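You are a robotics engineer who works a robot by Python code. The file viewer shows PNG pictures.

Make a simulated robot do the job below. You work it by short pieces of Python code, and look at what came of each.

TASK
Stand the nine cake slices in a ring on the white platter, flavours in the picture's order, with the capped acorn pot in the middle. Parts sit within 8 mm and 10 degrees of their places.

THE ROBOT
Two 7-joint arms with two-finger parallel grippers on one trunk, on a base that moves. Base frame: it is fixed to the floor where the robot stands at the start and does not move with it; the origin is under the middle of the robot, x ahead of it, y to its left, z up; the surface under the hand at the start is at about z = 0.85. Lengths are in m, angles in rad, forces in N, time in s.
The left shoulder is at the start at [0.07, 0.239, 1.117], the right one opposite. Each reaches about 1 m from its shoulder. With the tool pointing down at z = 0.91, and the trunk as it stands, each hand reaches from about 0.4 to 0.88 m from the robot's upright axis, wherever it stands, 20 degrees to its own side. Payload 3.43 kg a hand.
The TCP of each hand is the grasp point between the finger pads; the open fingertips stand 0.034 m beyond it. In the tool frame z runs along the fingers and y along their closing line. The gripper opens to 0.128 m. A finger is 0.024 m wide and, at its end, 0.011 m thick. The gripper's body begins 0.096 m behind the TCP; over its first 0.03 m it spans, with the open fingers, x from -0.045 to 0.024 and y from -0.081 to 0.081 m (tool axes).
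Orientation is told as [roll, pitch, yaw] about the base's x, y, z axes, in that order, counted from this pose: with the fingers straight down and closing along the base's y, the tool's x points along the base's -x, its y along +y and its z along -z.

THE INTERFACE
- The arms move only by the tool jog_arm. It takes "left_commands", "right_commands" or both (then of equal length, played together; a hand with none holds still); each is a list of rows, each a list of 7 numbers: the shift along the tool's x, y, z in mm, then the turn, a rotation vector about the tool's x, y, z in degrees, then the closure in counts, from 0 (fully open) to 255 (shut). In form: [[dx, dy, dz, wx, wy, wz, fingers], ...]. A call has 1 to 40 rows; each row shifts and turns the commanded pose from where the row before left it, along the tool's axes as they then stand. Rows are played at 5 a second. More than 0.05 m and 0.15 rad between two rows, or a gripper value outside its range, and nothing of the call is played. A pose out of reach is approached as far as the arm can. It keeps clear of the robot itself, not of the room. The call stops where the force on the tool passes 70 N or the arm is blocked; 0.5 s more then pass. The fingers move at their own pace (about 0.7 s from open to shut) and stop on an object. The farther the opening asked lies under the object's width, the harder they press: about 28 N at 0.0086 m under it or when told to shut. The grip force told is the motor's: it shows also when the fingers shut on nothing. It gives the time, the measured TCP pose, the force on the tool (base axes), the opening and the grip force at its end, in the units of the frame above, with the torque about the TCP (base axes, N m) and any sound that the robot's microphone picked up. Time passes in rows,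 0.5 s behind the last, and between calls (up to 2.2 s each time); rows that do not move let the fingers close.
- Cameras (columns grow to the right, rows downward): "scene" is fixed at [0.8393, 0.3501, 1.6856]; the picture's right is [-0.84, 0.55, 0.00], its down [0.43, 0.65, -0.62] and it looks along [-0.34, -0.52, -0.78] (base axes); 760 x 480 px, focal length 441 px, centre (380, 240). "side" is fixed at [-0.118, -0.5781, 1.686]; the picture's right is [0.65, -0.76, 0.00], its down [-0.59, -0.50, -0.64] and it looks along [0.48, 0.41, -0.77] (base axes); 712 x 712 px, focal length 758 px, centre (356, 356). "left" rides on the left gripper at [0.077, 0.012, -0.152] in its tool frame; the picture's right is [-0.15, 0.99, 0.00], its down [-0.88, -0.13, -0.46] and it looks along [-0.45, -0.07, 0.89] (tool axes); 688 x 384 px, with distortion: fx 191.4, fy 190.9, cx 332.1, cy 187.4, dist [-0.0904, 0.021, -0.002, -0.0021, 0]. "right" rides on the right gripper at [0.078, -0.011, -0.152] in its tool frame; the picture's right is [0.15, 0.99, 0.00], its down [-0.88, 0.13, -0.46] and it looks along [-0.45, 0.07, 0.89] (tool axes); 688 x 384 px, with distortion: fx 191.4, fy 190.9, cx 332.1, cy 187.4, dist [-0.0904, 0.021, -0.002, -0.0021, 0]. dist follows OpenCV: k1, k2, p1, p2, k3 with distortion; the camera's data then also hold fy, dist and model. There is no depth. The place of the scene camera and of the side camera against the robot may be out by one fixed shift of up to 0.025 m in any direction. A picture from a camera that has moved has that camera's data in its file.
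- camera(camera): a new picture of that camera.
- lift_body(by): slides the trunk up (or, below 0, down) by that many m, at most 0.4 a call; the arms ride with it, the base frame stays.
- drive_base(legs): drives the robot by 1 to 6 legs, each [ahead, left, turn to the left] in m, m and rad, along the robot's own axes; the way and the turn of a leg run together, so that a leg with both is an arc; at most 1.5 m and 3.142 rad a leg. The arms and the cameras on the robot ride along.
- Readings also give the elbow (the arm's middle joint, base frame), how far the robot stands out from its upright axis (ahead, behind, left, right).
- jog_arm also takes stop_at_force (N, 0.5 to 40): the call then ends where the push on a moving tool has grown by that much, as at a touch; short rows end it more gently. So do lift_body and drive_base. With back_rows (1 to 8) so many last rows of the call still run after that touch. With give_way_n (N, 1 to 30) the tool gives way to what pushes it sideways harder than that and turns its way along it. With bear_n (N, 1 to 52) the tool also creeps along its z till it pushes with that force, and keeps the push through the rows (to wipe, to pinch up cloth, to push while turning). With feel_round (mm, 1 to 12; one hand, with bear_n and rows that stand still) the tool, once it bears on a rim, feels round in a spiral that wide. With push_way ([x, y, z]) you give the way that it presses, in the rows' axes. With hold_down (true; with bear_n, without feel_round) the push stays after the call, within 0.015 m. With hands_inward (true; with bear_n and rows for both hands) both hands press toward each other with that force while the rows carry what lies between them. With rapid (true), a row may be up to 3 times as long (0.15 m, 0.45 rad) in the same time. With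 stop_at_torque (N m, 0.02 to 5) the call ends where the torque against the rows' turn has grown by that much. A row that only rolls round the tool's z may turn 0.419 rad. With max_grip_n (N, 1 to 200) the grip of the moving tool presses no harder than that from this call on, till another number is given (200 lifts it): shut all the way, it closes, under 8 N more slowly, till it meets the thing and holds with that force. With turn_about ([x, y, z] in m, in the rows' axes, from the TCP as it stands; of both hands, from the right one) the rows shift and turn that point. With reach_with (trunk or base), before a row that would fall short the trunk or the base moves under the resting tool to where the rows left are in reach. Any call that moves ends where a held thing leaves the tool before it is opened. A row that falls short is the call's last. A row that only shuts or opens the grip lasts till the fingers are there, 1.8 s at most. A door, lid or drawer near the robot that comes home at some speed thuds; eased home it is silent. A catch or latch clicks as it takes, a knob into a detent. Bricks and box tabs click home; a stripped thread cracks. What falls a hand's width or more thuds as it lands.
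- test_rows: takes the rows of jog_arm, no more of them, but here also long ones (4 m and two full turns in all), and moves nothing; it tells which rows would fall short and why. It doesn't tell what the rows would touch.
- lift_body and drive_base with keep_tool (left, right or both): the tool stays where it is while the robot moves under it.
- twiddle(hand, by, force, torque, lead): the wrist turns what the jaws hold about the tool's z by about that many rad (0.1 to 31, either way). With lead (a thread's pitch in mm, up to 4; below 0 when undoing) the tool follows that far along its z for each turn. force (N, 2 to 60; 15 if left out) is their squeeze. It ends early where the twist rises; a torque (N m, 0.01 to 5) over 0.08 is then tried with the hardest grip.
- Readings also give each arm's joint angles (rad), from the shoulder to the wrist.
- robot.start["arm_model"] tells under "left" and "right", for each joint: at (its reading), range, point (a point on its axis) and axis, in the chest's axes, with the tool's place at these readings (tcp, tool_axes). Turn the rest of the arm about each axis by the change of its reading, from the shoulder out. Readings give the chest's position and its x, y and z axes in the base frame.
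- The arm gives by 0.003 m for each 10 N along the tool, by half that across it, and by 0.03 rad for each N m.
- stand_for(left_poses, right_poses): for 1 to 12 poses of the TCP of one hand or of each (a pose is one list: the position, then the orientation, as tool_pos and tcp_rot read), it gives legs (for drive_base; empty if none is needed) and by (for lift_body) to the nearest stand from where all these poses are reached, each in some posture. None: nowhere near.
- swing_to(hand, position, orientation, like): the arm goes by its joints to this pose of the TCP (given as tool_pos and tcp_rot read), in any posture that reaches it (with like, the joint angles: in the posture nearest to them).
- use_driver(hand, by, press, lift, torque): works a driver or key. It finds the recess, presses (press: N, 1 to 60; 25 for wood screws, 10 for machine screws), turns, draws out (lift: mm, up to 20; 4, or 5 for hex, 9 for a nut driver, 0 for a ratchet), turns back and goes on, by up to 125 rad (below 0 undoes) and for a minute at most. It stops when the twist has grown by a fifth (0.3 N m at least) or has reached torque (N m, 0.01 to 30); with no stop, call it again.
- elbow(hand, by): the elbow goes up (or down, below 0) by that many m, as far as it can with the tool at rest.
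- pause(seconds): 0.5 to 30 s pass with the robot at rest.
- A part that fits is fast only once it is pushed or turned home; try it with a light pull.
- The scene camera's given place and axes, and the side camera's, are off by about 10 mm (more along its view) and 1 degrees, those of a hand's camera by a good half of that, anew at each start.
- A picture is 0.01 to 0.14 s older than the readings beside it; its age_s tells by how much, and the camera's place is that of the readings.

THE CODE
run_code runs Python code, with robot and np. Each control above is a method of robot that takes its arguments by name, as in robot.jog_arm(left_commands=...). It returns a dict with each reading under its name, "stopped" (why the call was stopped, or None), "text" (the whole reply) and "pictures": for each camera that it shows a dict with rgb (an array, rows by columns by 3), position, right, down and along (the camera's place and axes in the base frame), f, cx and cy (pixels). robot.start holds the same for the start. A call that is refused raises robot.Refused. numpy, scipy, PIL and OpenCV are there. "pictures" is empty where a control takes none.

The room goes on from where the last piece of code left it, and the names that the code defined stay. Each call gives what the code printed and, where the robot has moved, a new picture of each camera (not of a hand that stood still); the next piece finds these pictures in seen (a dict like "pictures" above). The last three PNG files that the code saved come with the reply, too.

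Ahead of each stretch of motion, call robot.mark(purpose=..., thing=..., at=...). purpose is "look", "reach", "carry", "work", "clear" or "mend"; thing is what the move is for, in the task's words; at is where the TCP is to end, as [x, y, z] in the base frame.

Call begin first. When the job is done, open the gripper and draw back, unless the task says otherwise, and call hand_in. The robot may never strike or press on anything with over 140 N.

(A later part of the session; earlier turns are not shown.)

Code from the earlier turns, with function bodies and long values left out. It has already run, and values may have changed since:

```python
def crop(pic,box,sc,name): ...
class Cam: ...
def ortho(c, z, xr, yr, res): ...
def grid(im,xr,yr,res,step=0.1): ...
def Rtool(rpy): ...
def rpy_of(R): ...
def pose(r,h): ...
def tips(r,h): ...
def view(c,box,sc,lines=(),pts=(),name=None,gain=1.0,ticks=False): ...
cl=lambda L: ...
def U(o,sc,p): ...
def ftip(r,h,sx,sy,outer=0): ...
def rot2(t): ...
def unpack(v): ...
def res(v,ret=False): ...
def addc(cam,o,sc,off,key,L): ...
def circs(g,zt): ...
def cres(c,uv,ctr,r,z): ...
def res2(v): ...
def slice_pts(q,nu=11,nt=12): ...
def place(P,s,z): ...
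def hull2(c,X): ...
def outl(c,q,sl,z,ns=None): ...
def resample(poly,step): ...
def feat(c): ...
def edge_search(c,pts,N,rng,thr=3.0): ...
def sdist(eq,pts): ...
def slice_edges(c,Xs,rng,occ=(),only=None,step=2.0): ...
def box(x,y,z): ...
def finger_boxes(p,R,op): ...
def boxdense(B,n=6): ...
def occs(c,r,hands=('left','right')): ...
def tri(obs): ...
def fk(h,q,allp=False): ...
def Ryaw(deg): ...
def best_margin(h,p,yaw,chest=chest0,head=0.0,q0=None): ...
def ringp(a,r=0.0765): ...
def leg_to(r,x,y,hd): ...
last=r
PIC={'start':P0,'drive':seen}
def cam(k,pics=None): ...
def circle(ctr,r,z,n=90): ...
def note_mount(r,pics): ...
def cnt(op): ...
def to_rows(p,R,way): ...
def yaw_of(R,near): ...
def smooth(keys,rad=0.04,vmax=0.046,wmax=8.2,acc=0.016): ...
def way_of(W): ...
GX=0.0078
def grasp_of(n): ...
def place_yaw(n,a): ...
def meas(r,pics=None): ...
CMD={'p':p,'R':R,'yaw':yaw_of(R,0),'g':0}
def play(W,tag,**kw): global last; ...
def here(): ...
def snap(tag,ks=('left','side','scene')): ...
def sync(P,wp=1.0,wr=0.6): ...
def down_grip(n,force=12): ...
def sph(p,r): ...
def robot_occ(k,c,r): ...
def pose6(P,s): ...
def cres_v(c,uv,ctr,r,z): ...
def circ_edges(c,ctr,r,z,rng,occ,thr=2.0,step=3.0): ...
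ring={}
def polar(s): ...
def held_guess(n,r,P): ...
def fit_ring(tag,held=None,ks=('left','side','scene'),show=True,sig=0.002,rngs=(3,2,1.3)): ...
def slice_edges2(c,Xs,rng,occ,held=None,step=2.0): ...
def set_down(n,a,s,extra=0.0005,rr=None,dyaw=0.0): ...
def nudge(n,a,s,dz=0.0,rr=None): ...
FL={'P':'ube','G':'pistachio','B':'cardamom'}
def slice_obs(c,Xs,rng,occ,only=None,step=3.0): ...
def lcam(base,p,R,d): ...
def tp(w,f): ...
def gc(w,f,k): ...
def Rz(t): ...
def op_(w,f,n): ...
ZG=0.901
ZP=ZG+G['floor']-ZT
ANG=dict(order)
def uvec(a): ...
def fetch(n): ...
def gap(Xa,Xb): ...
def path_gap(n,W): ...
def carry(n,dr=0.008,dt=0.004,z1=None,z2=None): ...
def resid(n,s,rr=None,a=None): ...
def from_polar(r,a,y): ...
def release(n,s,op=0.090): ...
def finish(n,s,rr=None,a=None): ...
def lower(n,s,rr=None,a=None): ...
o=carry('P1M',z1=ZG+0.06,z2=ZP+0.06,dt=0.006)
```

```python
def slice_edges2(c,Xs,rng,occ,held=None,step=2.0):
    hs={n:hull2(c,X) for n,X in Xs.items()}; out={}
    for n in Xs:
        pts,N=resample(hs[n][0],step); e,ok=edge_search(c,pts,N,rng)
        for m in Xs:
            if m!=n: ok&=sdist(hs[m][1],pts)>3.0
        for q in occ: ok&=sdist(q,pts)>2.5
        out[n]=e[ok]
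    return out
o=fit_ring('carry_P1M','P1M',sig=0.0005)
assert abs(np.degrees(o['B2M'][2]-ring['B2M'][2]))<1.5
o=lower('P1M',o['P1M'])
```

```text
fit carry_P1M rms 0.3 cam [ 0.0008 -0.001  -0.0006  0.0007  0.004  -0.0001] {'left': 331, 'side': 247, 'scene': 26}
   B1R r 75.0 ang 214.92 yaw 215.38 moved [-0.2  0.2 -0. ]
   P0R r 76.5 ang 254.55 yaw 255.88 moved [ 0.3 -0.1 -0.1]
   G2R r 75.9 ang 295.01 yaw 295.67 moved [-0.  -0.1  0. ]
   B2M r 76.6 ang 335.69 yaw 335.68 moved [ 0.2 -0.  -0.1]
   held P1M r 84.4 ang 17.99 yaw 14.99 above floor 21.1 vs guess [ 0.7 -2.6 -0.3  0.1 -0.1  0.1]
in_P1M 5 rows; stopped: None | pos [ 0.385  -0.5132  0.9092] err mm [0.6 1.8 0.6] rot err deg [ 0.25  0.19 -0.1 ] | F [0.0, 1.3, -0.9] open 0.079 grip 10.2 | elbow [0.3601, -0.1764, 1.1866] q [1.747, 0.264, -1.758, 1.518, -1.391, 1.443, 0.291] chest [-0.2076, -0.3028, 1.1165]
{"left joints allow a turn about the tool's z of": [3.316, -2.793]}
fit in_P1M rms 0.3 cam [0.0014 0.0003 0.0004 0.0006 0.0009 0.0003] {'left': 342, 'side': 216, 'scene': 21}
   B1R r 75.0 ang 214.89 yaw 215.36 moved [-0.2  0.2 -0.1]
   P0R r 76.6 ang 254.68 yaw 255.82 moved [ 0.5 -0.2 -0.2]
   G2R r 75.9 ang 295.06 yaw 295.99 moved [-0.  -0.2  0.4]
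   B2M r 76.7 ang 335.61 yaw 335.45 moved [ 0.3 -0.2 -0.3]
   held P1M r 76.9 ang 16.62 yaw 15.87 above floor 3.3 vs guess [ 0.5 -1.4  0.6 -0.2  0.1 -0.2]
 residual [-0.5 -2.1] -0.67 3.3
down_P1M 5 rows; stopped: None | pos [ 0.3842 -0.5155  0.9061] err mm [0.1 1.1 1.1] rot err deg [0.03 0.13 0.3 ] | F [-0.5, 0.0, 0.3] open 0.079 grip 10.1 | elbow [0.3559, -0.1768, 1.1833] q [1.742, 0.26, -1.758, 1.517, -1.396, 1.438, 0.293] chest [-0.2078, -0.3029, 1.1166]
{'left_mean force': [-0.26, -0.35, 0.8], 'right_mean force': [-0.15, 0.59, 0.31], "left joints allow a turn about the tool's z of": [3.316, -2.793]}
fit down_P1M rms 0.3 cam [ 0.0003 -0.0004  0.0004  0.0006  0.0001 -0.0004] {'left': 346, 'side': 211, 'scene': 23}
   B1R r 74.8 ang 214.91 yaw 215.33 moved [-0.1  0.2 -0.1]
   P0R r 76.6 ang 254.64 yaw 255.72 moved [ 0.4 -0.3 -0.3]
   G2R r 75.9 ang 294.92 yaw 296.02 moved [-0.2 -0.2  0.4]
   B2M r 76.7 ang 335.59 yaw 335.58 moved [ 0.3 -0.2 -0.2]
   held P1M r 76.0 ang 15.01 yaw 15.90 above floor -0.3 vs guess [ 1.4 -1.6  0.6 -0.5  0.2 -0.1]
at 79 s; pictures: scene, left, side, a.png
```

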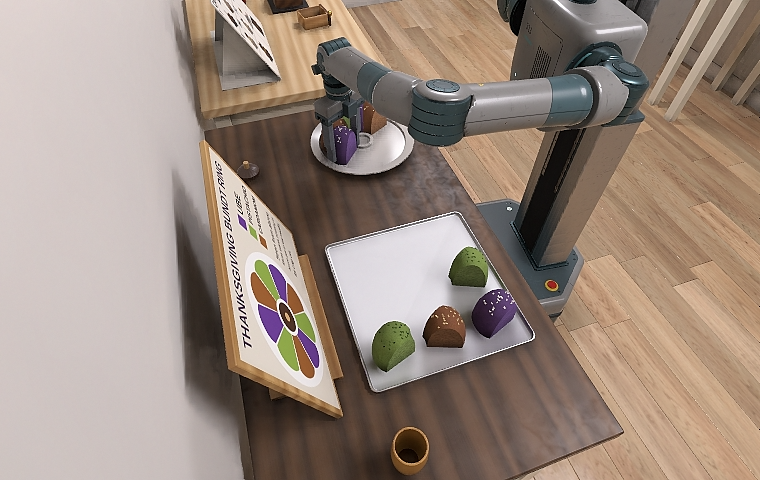

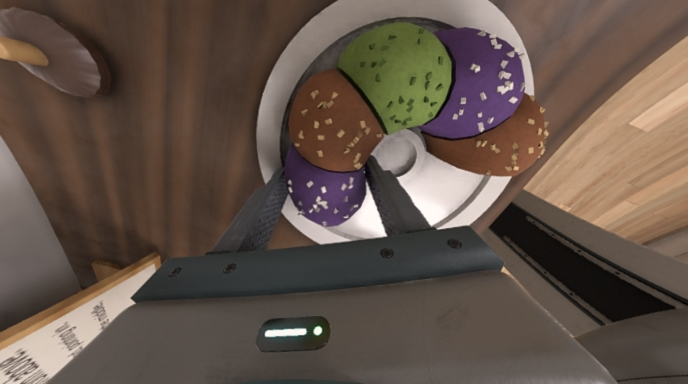

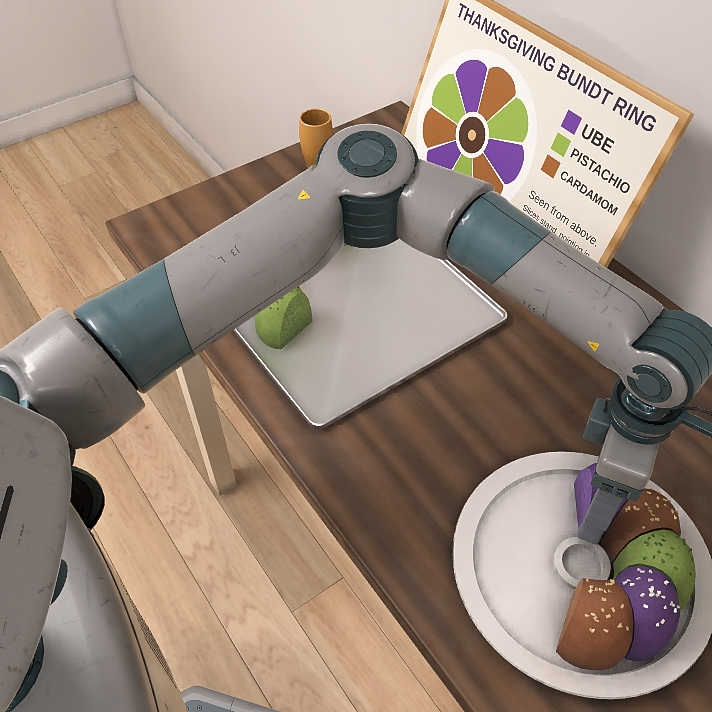

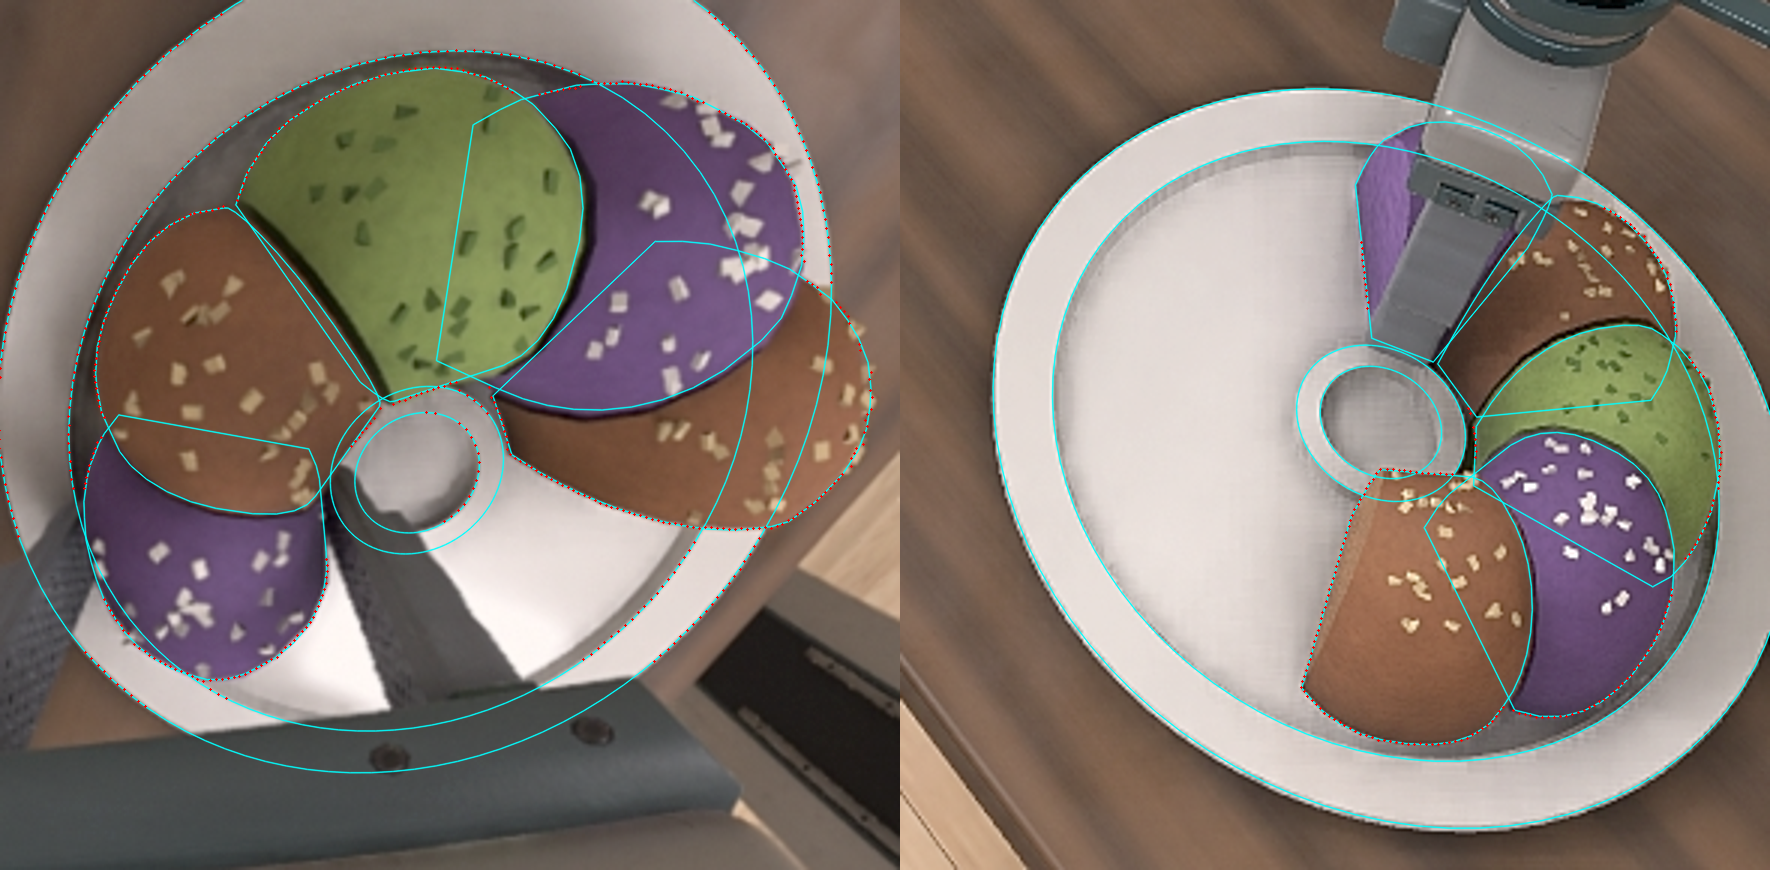

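```python
release('P1M',o['P1M'])
CMD['p']=CMD['p']+[0,0.0009,0]
fetch('G2L'); o=carry('G2L',z1=ZG+0.06,z2=ZP+0.06,dt=0.004)
```

```text
rel_P1M 7 rows; stopped: None | pos [ 0.3835 -0.5158  0.9949] err mm [-0.6  0.8  0.9] rot err deg [0.03 0.13 0.3 ] | F [-0.1, -0.1, -0.1] open 0.0905 grip 0.1 | elbow [0.3482, -0.1747, 1.2356] q [1.861, 0.253, -1.703, 1.471, -1.286, 1.541, 0.258] chest [-0.207, -0.3021, 1.1163]
{"left joints allow a turn about the tool's z of": [3.142, -3.142]}
fit rel_P1M rms 0.25 cam [ 0.0003  0.0005 -0.0002  0.0009 -0.0013  0.0001] {'left': 241, 'side': 263, 'scene': 65}
   B1R r 74.9 ang 214.97 yaw 215.15 moved [-0.1  0.1 -0.3]
   P0R r 76.6 ang 254.25 yaw 255.90 moved [-0.1 -0.1 -0.1]
   G2R r 75.9 ang 295.03 yaw 295.62 moved [-0.  -0.1 -0. ]
   B2M r 76.4 ang 335.45 yaw 335.76 moved [-0.1 -0.3  0. ]
   P1M r 75.9 ang 15.00 yaw 15.84 moved [-0.1 -0.  -0.1]
grip_G2L 21 rows; stopped: None | pos [0.5941 0.0327 0.9041] err mm [-0.4  1.5  3.1] rot err deg [0.24 0.23 0.19] | F [0.5, -0.7, 0.2] open 0.0787 grip 10.6 | elbow [0.278, 0.162, 1.1445] q [1.726, 1.101, -1.754, 1.234, -1.494, 1.553, -1.356] chest [-0.2073, -0.2999, 1.1163]
{'left_mean force': [-0.03, -0.09, -0.26], 'right_mean force': [-0.01, -0.12, -0.06], "left joints allow a turn about the tool's z of": [1.571, -4.363]}
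gaps {'B1L': 25.1, 'P1M': 9.3, 'B2M': 35.3, 'G2R': 51.7}
carry_G2L 18 rows; stopped: None | pos [ 0.355  -0.4655  0.9247] err mm [-1.8 -0.  -0.5] rot err deg [ 0.22 -0.08  0.16] | F [0.3, -0.2, -1.8] open 0.0787 grip 10.4 | elbow [0.3599, -0.1287, 1.2063] q [1.808, 0.37, -1.777, 1.731, -1.377, 1.422, 1.086] chest [-0.2079, -0.3023, 1.1165]
{"left joints allow a turn about the tool's z of": [4.014, -1.92]}
fit carry_G2L rms 0.31 cam [ 0.0013 -0.0005 -0.0007 -0.0017  0.0017 -0.0017] {'left': 359, 'side': 255, 'scene': 44}
   B1R r 74.8 ang 214.93 yaw 215.24 moved [-0.1  0.2 -0.2]
   P0R r 76.5 ang 254.33 yaw 255.98 moved [ 0. -0. -0.]
   G2R r 75.9 ang 295.20 yaw 295.59 moved [ 0.2 -0.1 -0. ]
   B2M r 76.6 ang 335.49 yaw 335.78 moved [ 0.1 -0.3  0. ]
   P1M r 75.9 ang 15.02 yaw 15.83 moved [ 0.  0. -0.]
   held G2L r 84.6 ang 57.31 yaw 55.50 above floor 16.5 vs guess [ 2.1 -0.6  0.2  1.   0.1 -0.2]
at 92 s; pictures: scene, left, side, a.png
```

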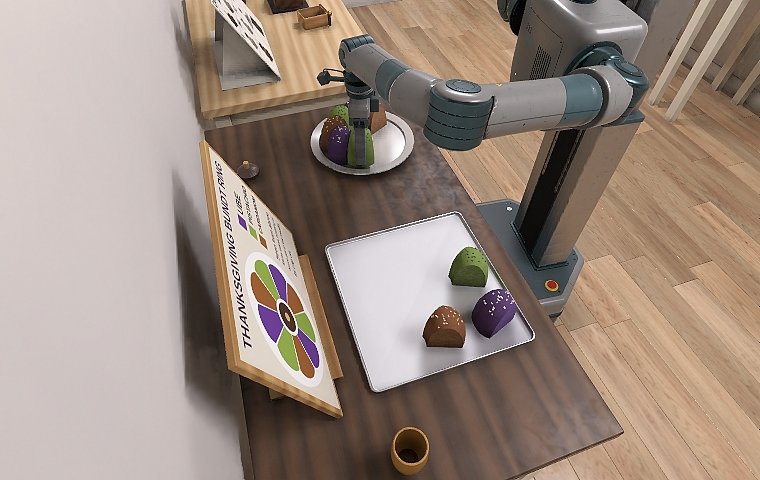

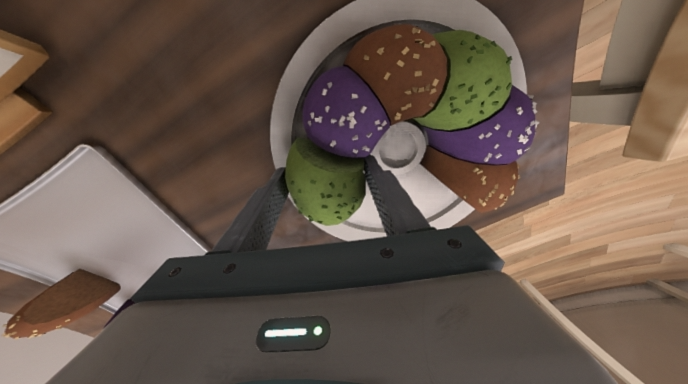

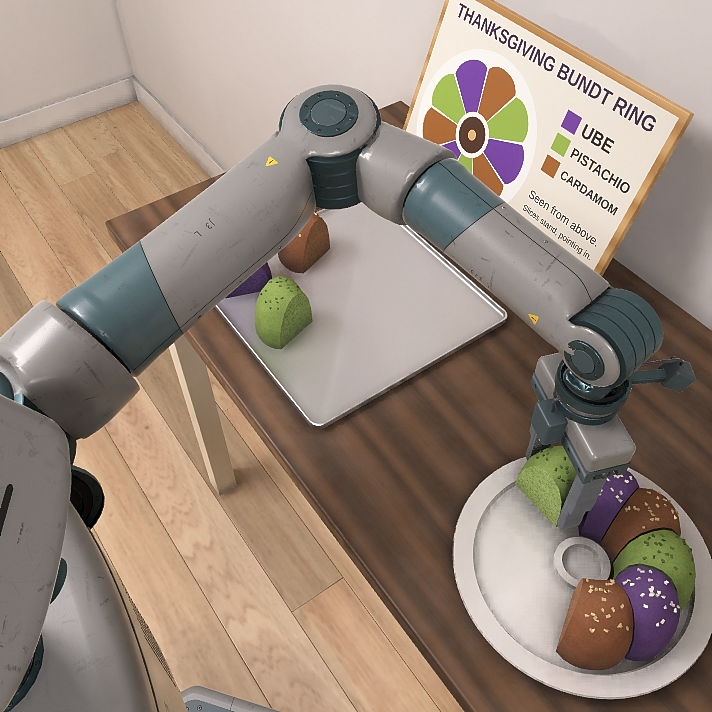

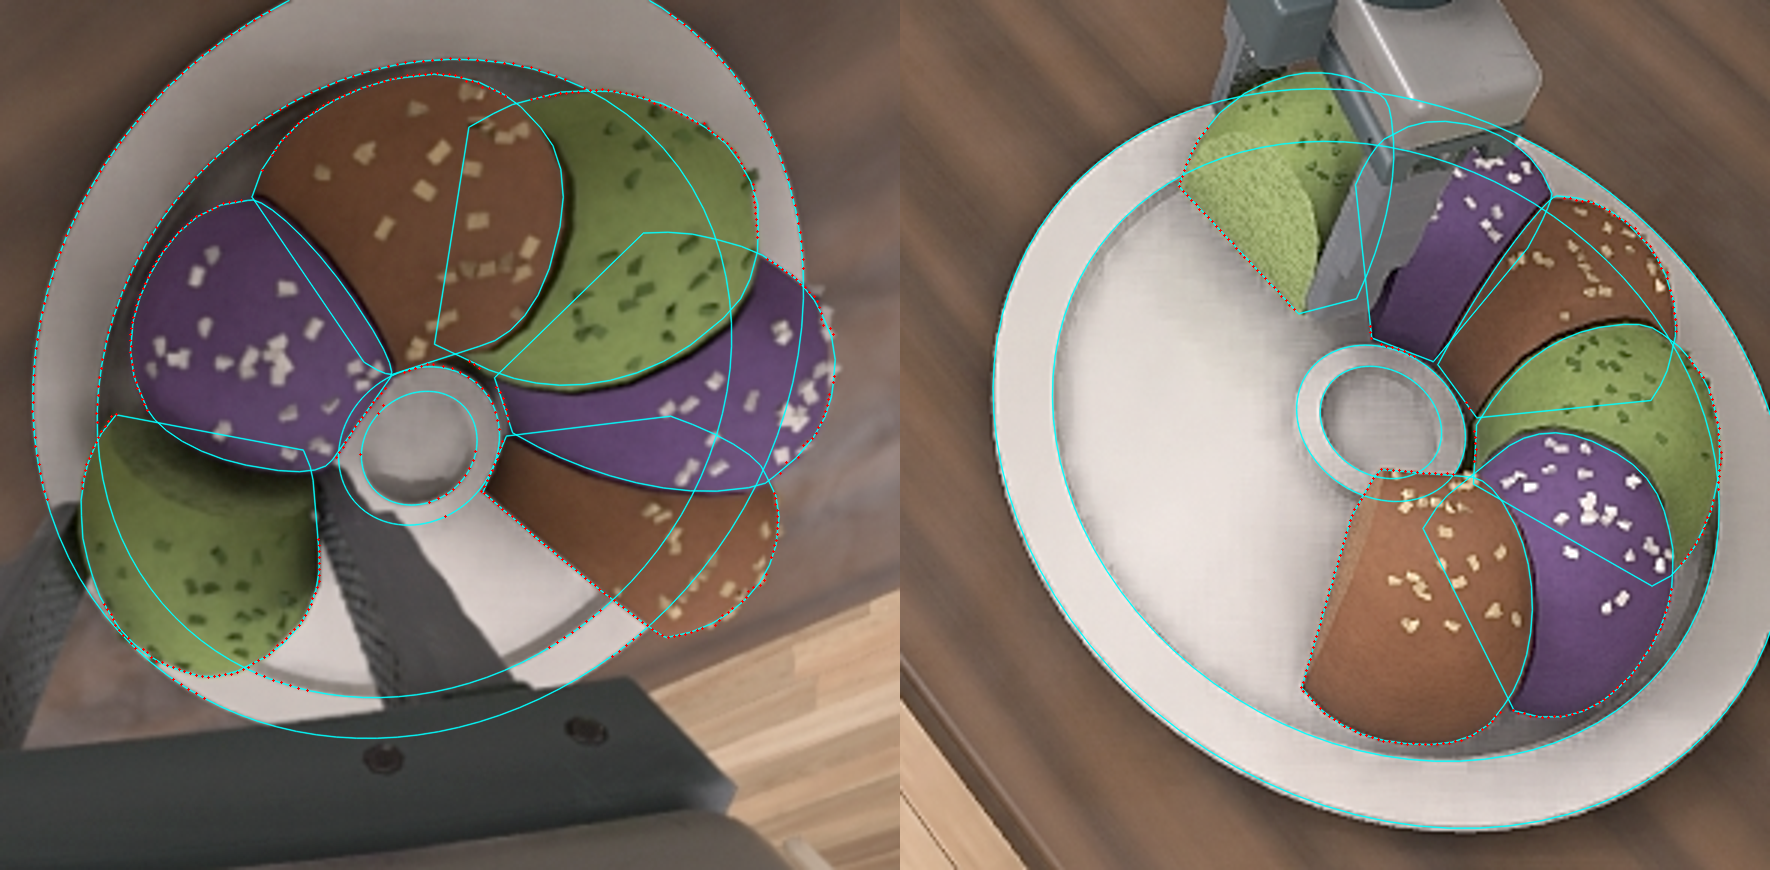

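```python
o=lower('G2L',o['G2L'],a=55.0)
```

```text
in_G2L 4 rows; stopped: None | pos [ 0.3555 -0.4738  0.9124] err mm [ 0.9  0.8 -0.8] rot err deg [ 0.27 -0.12  0.03] | F [-0.2, -0.8, -1.9] open 0.0787 grip 10.3 | elbow [0.3605, -0.1395, 1.2003] q [1.787, 0.349, -1.784, 1.714, -1.391, 1.412, 1.08] chest [-0.2079, -0.3024, 1.1165]
{"left joints allow a turn about the tool's z of": [4.014, -1.92]}
fit in_G2L rms 0.31 cam [ 0.0005 -0.0001  0.     -0.0028  0.0017 -0.0007] {'left': 369, 'side': 246, 'scene': 41}
   B1R r 74.8 ang 214.92 yaw 215.19 moved [-0.1  0.2 -0.2]
   P0R r 76.5 ang 254.40 yaw 255.88 moved [ 0.1 -0.  -0.1]
   G2R r 76.0 ang 295.23 yaw 295.59 moved [ 0.3 -0.1 -0. ]
   B2M r 76.7 ang 335.42 yaw 335.97 moved [ 0.2 -0.4  0.2]
   P1M r 76.0 ang 14.98 yaw 15.70 moved [ 0.1  0.  -0.1]
   held G2L r 77.6 ang 54.60 yaw 55.08 above floor 4.3 vs guess [ 1.3  0.3  0.4  0.9  0.1 -0.1]
 residual [-1.5 -1.2] -0.08 4.3
down_G2L 5 rows; stopped: None | pos [ 0.3541 -0.4746  0.909 ] err mm [0.6 0.8 0.4] rot err deg [ 0.21 -0.01  0.18] | F [0.4, 0.1, 0.7] open 0.0787 grip 9.8 | elbow [0.3637, -0.1381, 1.1953] q [1.78, 0.349, -1.785, 1.717, -1.396, 1.405, 1.084] chest [-0.2081, -0.3023, 1.1165]
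{'left_mean force': [0.11, -0.11, 1.52], 'right_mean force': [0.11, -0.31, 0.4], "left joints allow a turn about the tool's z of": [4.014, -1.92]}
fit down_G2L rms 0.32 cam [-0.0006  0.0002 -0.0006 -0.0014  0.0008 -0.0001] {'left': 373, 'side': 246, 'scene': 43}
   B1R r 74.9 ang 214.91 yaw 215.09 moved [-0.1  0.2 -0.3]
   P0R r 76.5 ang 254.43 yaw 255.88 moved [ 0.2 -0.  -0.1]
   G2R r 76.0 ang 295.20 yaw 295.50 moved [ 0.2 -0.1 -0.1]
   B2M r 76.7 ang 335.49 yaw 335.95 moved [ 0.2 -0.4  0.2]
   P1M r 76.1 ang 14.99 yaw 15.70 moved [ 0.2  0.1 -0.1]
   held G2L r 76.0 ang 54.93 yaw 54.94 above floor -0.0 vs guess [ 1.9  0.6  0.1  0.7  0.1 -0.1]
at 94 s; pictures: scene, left, side, a.png
```

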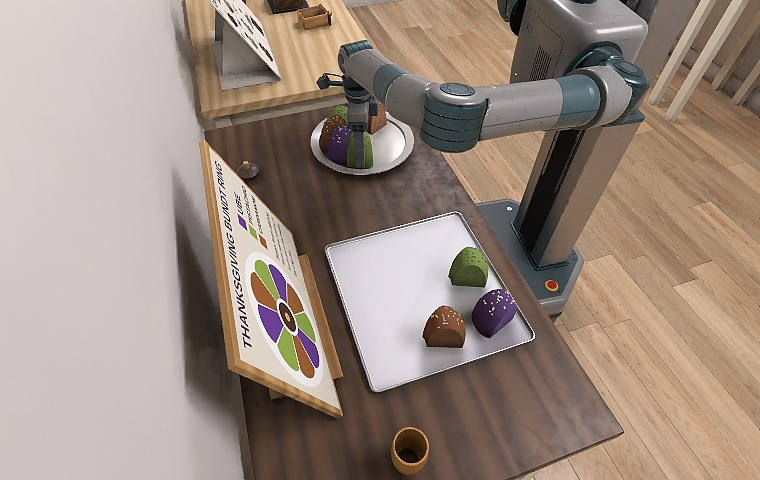

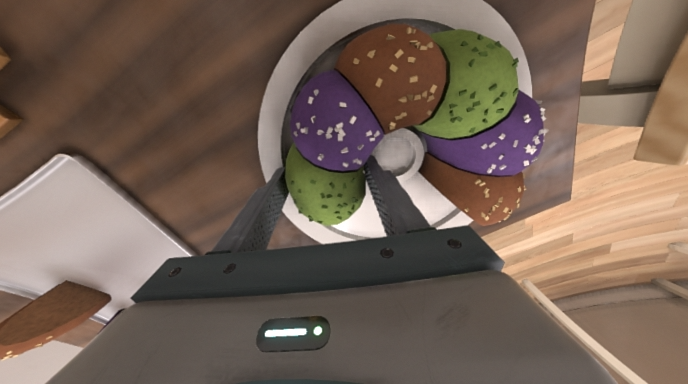

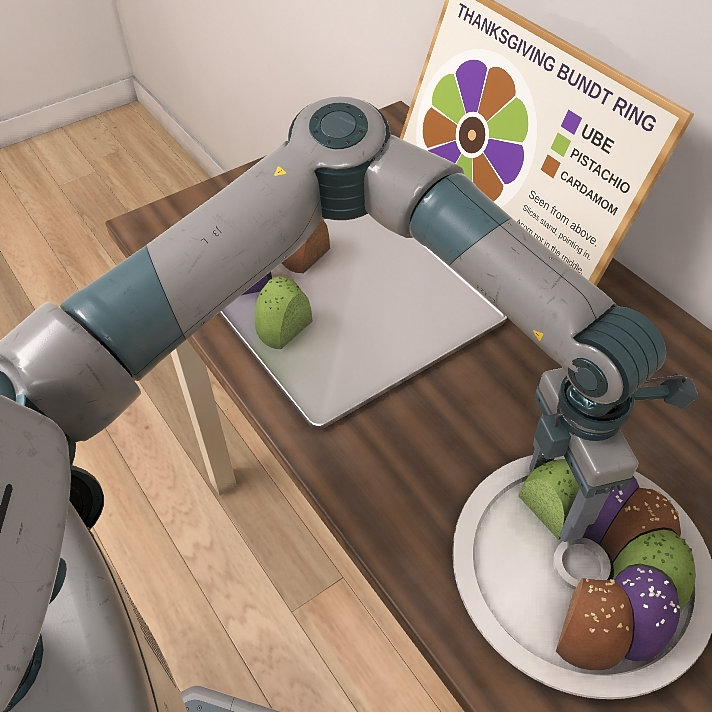

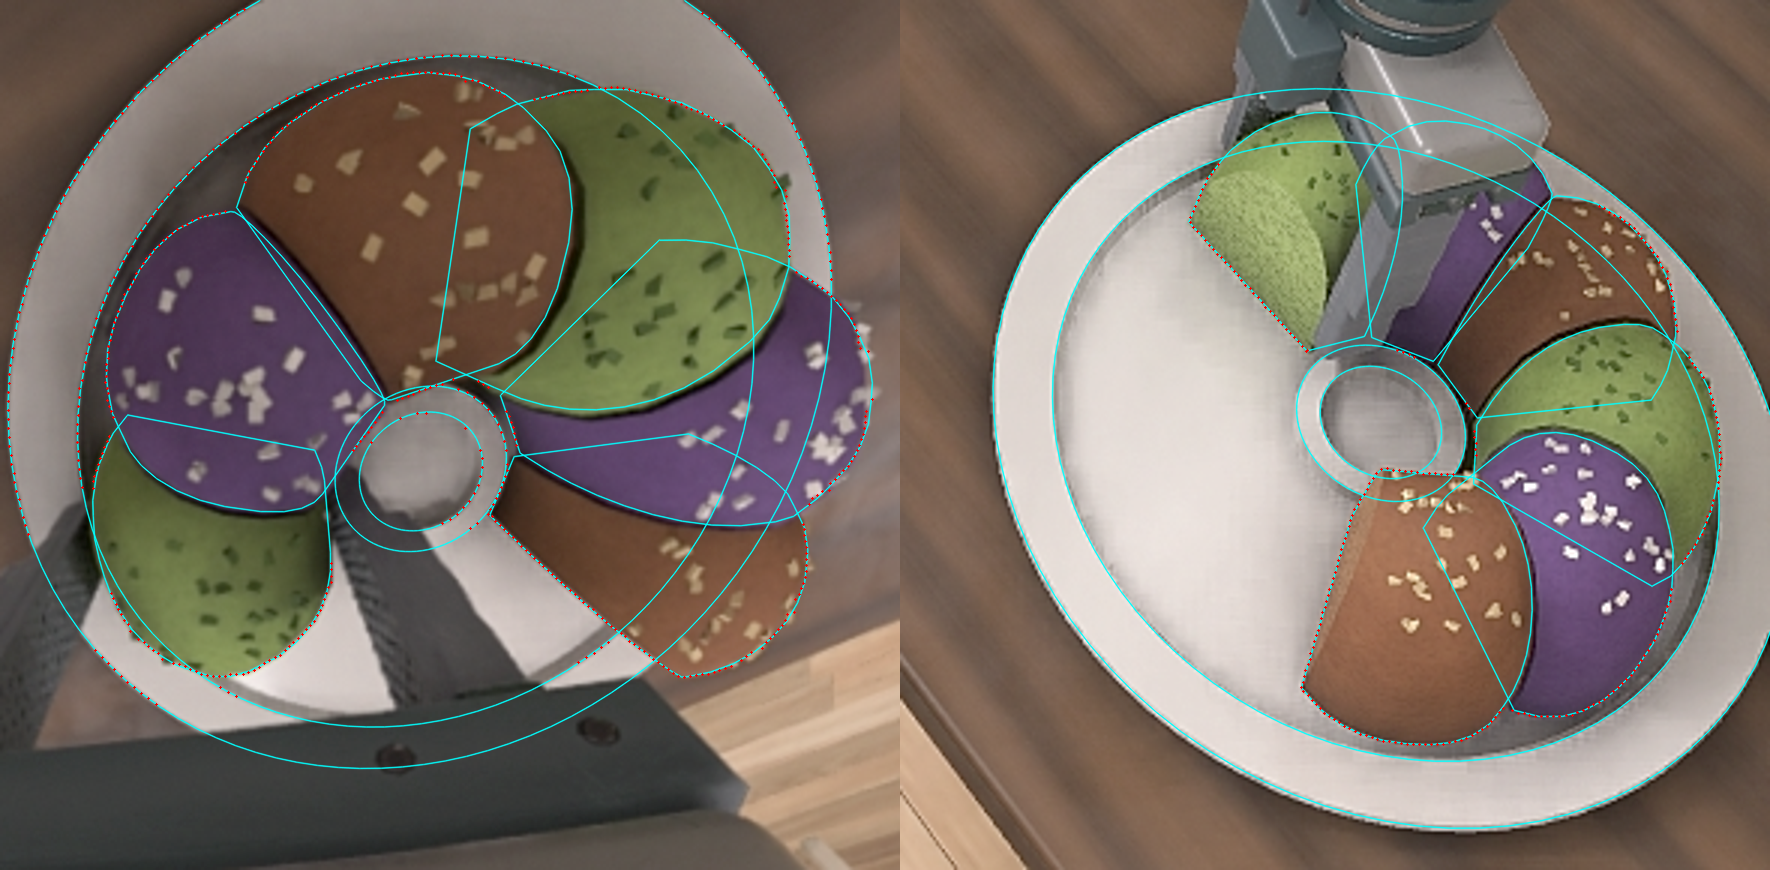

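```python
release('G2L',o['G2L'])
CMD['p']=CMD['p']+[0,0.001,0.0003]
ANG.update({'B1L':95.0,'P0L':134.9,'G0M':175.0})
fetch('B1L'); o=carry('B1L',z1=ZG+0.07,z2=ZP+0.10,dt=0.004)
```

```text
rel_G2L 7 rows; stopped: None | pos [ 0.3539 -0.4747  0.994 ] err mm [0.4 0.7 0. ] rot err deg [0.27 0.09 0.18] | F [-0.4, -0.4, -0.1] open 0.09 grip 0.0 | elbow [0.3509, -0.1363, 1.248] q [1.899, 0.346, -1.726, 1.674, -1.269, 1.503, 1.045] chest [-0.2083, -0.3024, 1.116]
{"left joints allow a turn about the tool's z of": [4.014, -2.443]}
fit rel_G2L rms 0.25 cam [ 0.0002 -0.0005 -0.0006  0.002   0.0009 -0.0007] {'left': 268, 'side': 296, 'scene': 72}
   B1R r 74.8 ang 214.96 yaw 215.18 moved [-0.   0.2 -0.2]
   P0R r 76.7 ang 254.25 yaw 255.90 moved [-0.1 -0.1 -0.1]
   G2R r 76.0 ang 295.03 yaw 295.65 moved [ 0.  -0.2  0. ]
   B2M r 76.6 ang 335.27 yaw 335.72 moved [-0.  -0.6 -0. ]
   P1M r 75.7 ang 14.83 yaw 15.81 moved [-0.1 -0.3 -0. ]
   G2L r 76.0 ang 55.01 yaw 55.00 moved [-0.1  0.   0.1]
grip_B1L 21 rows; stopped: None | pos [0.4902 0.0576 0.8995] err mm [-1.4  0.2 -1.5] rot err deg [0.02 0.29 0.22] | F [-0.5, -0.5, -0.4] open 0.0793 grip 10.2 | elbow [0.2041, 0.2373, 1.1334] q [1.74, 1.356, -1.723, 1.651, -1.532, 1.581, -1.169] chest [-0.2077, -0.3012, 1.1157]
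{'left_mean force': [0.01, -0.02, 0.06], 'right_mean force': [0.06, -0.01, -0.03], "left joints allow a turn about the tool's z of": [1.745, -4.189]}
gaps {'P0L': 28.0, 'G0M': 27.6, 'G2L': 7.7, 'P1M': 35.9, 'B1R': 50.4, 'B2M': 51.6}
carry_B1L 19 rows; stopped: None | pos [ 0.3007 -0.4557  0.9241] err mm [-0.3 -2.3 -1.1] rot err deg [ 0.13 -0.16  0.1 ] | F [-0.3, 0.1, -1.4] open 0.0793 grip 10.5 | elbow [0.3661, -0.1242, 1.183] q [1.733, 0.389, -1.655, 1.904, -1.44, 1.503, -1.183] chest [-0.2071, -0.3029, 1.1174]
{"left joints allow a turn about the tool's z of": [1.745, -4.712]}
fit carry_B1L rms 0.28 cam [-0.0005  0.0002 -0.0006  0.0011  0.0005 -0.0009] {'left': 236, 'side': 265, 'scene': 50}
   B1R r 75.0 ang 214.92 yaw 215.27 moved [-0.2  0.2 -0.1]
   P0R r 76.5 ang 254.21 yaw 255.98 moved [-0.1  0.  -0. ]
   G2R r 76.0 ang 295.07 yaw 295.63 moved [ 0.1 -0.2  0. ]
   B2M r 76.6 ang 335.34 yaw 335.75 moved [ 0.1 -0.5 -0. ]
   P1M r 75.6 ang 14.91 yaw 15.84 moved [-0.3 -0.2  0. ]
   G2L r 76.0 ang 55.01 yaw 54.97 moved [ 0.  0. -0.]
   held B1L r 82.5 ang 99.30 yaw 95.61 above floor 18.6 vs guess [-1.6 -0.   0.5  0.3 -0.2  0.1]
at 108 s; pictures: scene, left, side, a.png
```

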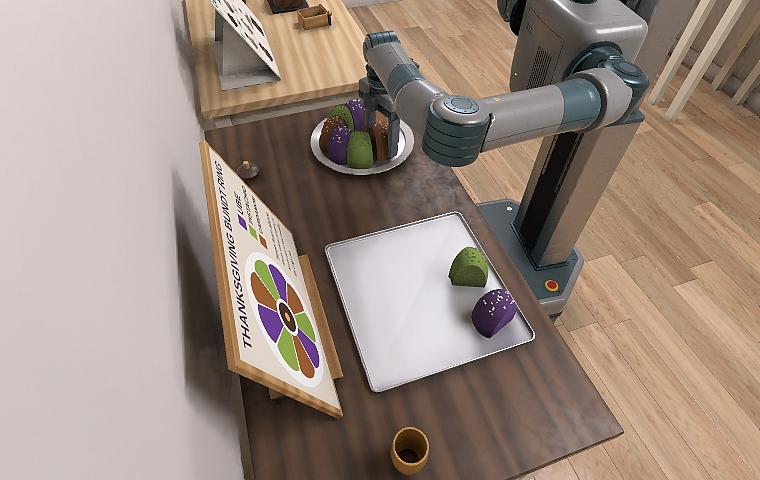

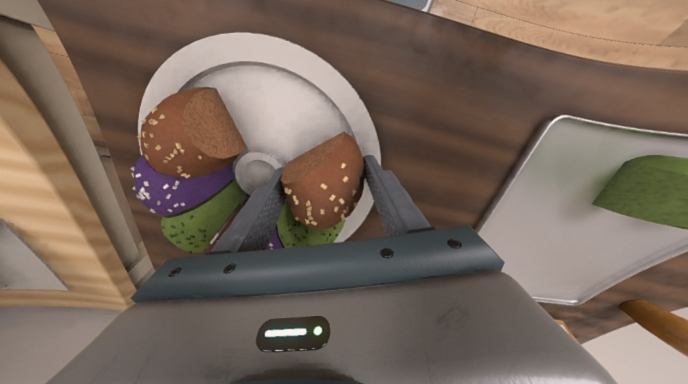

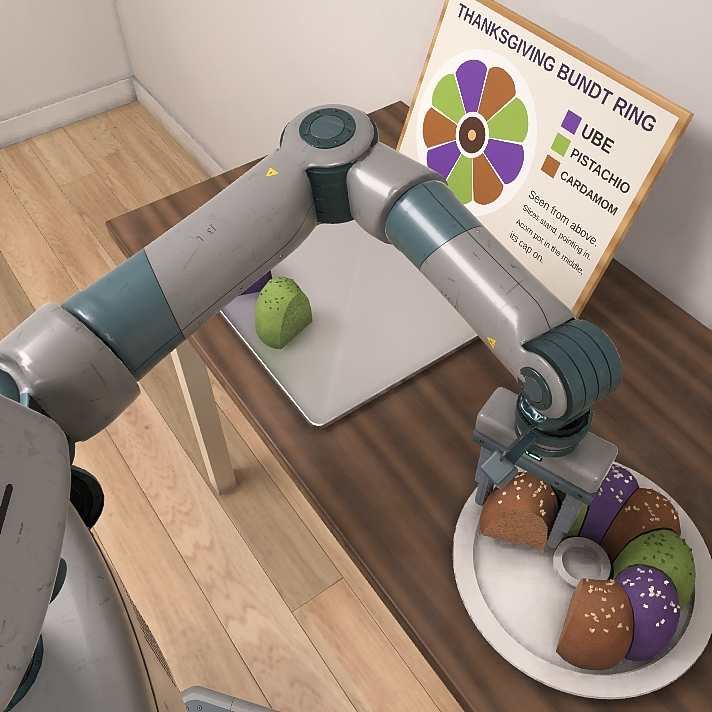

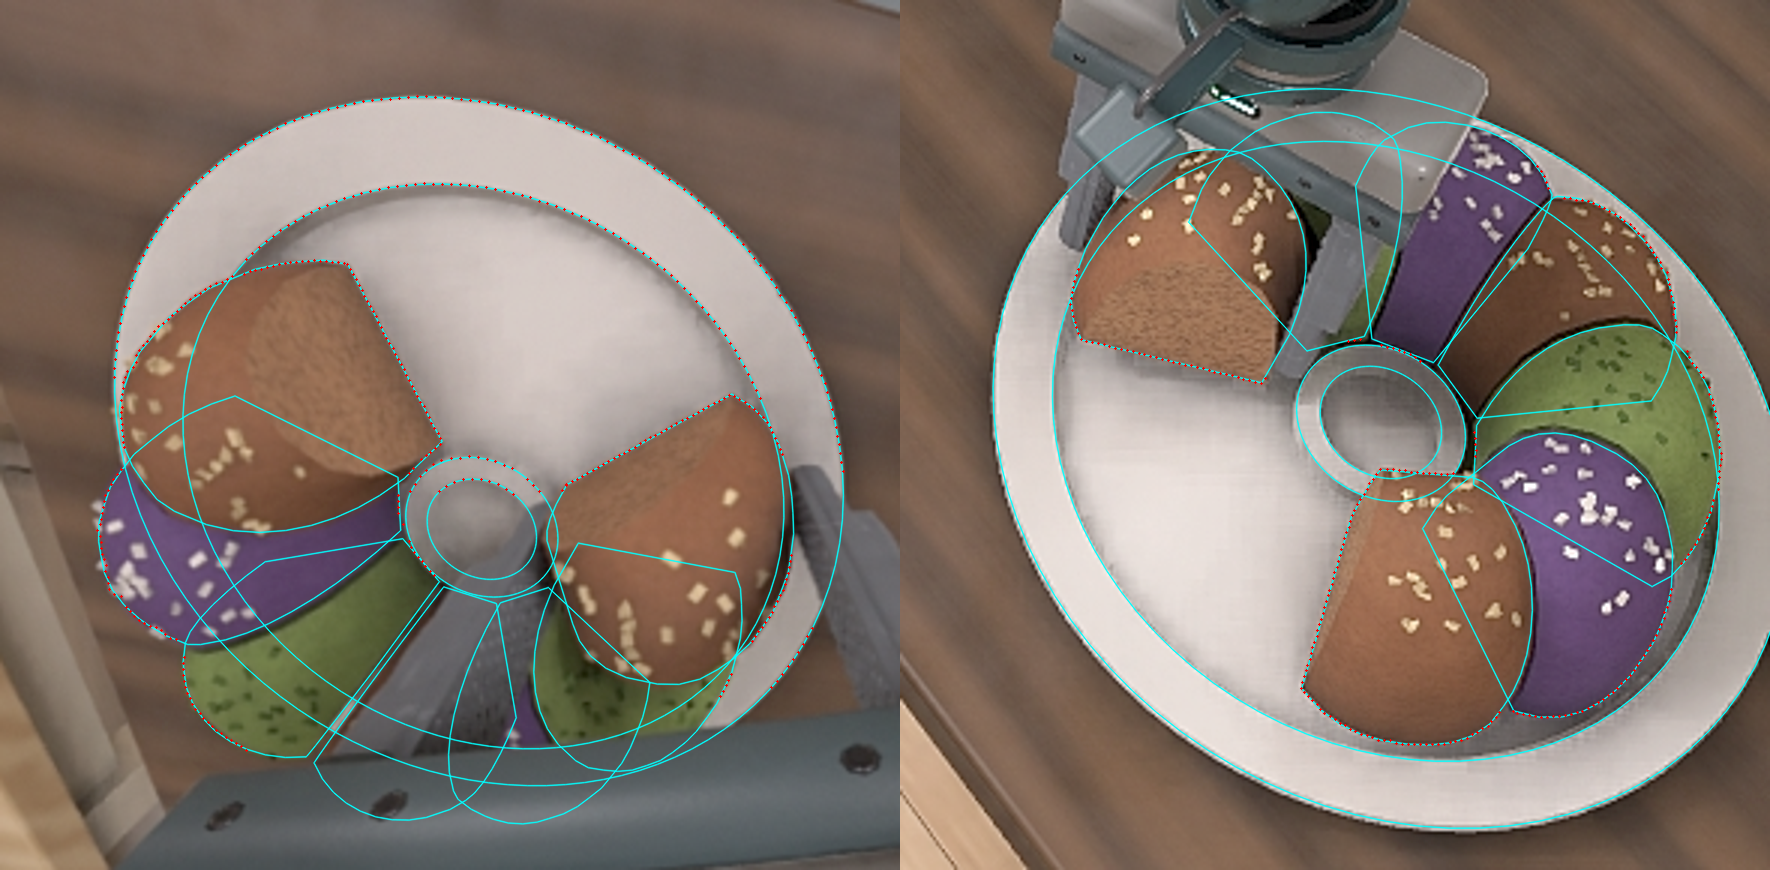

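```python
def lower(n,s,rr=None,a=None):
    d,dy,dz=resid(n,s,rr,a); h=np.array(here())
    d=d+0.5*(meas(last,PIC['carry_'+n])[0]-CMD['p'])[:2]   # half of the arm's present lag relaxes in a slow move
    e=h+[d[0],d[1],-(dz-0.0045),dy,0]; m=e+[0,0,0.007,0,0]
    W=smooth([h,m,e],rad=0.004,vmax=0.005,acc=0.0015,wmax=2)
    r=play(W,'in_'+n,stop_at_force=6); snap('in_'+n); o=fit_ring('in_'+n,n,sig=0.0007)
    assert r['stopped'] is None
    return finish(n,o[n],rr,a)
o=lower('B1L',o['B1L'])
```

```text
in_B1L 4 rows; stopped: None | pos [ 0.3069 -0.462   0.9103] err mm [-0.6 -1.8 -0.8] rot err deg [0.23 0.02 0.19] | F [-0.1, -0.3, -0.7] open 0.0793 grip 10.5 | elbow [0.3645, -0.1288, 1.1726] q [1.71, 0.377, -1.665, 1.874, -1.461, 1.494, -1.208] chest [-0.207, -0.3029, 1.1174]
{"left joints allow a turn about the tool's z of": [1.745, -4.712]}
fit in_B1L rms 0.42 cam [ 0.0003 -0.0005 -0.0022  0.0011  0.0026  0.0008] {'left': 239, 'side': 259, 'scene': 39}
   B1R r 74.9 ang 214.94 yaw 215.22 moved [-0.2  0.1 -0.2]
   P0R r 76.5 ang 254.20 yaw 256.00 moved [-0.1  0.1 -0. ]
   G2R r 76.0 ang 295.07 yaw 295.62 moved [ 0.1 -0.2 -0. ]
   B2M r 76.6 ang 335.28 yaw 335.75 moved [ 0.1 -0.6 -0. ]
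   P1M r 75.1 ang 15.09 yaw 15.82 moved [-0.8 -0.1 -0. ]
   G2L r 76.1 ang 55.02 yaw 55.00 moved [ 0.   0.1 -0. ]
   held B1L r 76.2 ang 95.71 yaw 94.00 above floor 5.2 vs guess [-2.4  0.8 -0.6  0.8 -3.8  0.2]
 residual [ 1.  -0.3] 1.0 5.2
down_B1L 5 rows; stopped: None | pos [ 0.308  -0.4618  0.9054] err mm [-0.  -1.5 -0.3] rot err deg [ 0.07 -0.17  0.21] | F [1.8, 0.7, 2.5] open 0.0793 grip 10.8 | elbow [0.3648, -0.1279, 1.1695] q [1.703, 0.375, -1.67, 1.871, -1.471, 1.487, -1.201] chest [-0.2072, -0.3027, 1.1174]
{'left_mean force': [0.8, 0.64, 1.27], 'right_mean force': [-0.42, 0.03, 0.09], "left joints allow a turn about the tool's z of": [1.745, -4.189]}
fit down_B1L rms 0.3 cam [ 0.0009 -0.0016 -0.0007  0.0001  0.0016  0.0013] {'left': 251, 'side': 258, 'scene': 38}
   B1R r 74.9 ang 214.97 yaw 215.23 moved [-0.1  0.1 -0.2]
   P0R r 76.4 ang 254.20 yaw 256.02 moved [-0.1  0.1  0. ]
   G2R r 76.0 ang 295.09 yaw 295.62 moved [ 0.1 -0.1 -0. ]
   B2M r 76.6 ang 335.28 yaw 335.75 moved [ 0.  -0.6 -0. ]
   P1M r 75.1 ang 15.11 yaw 15.82 moved [-0.8 -0.1 -0. ]
   G2L r 76.3 ang 55.12 yaw 55.01 moved [0.1 0.3 0. ]
   held B1L r 75.1 ang 94.55 yaw 95.35 above floor -0.1 vs guess [-2.3  0.7  0.2 -0.3 -0.8  0. ]
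at 110 s; pictures: scene, left, side, a.png
```

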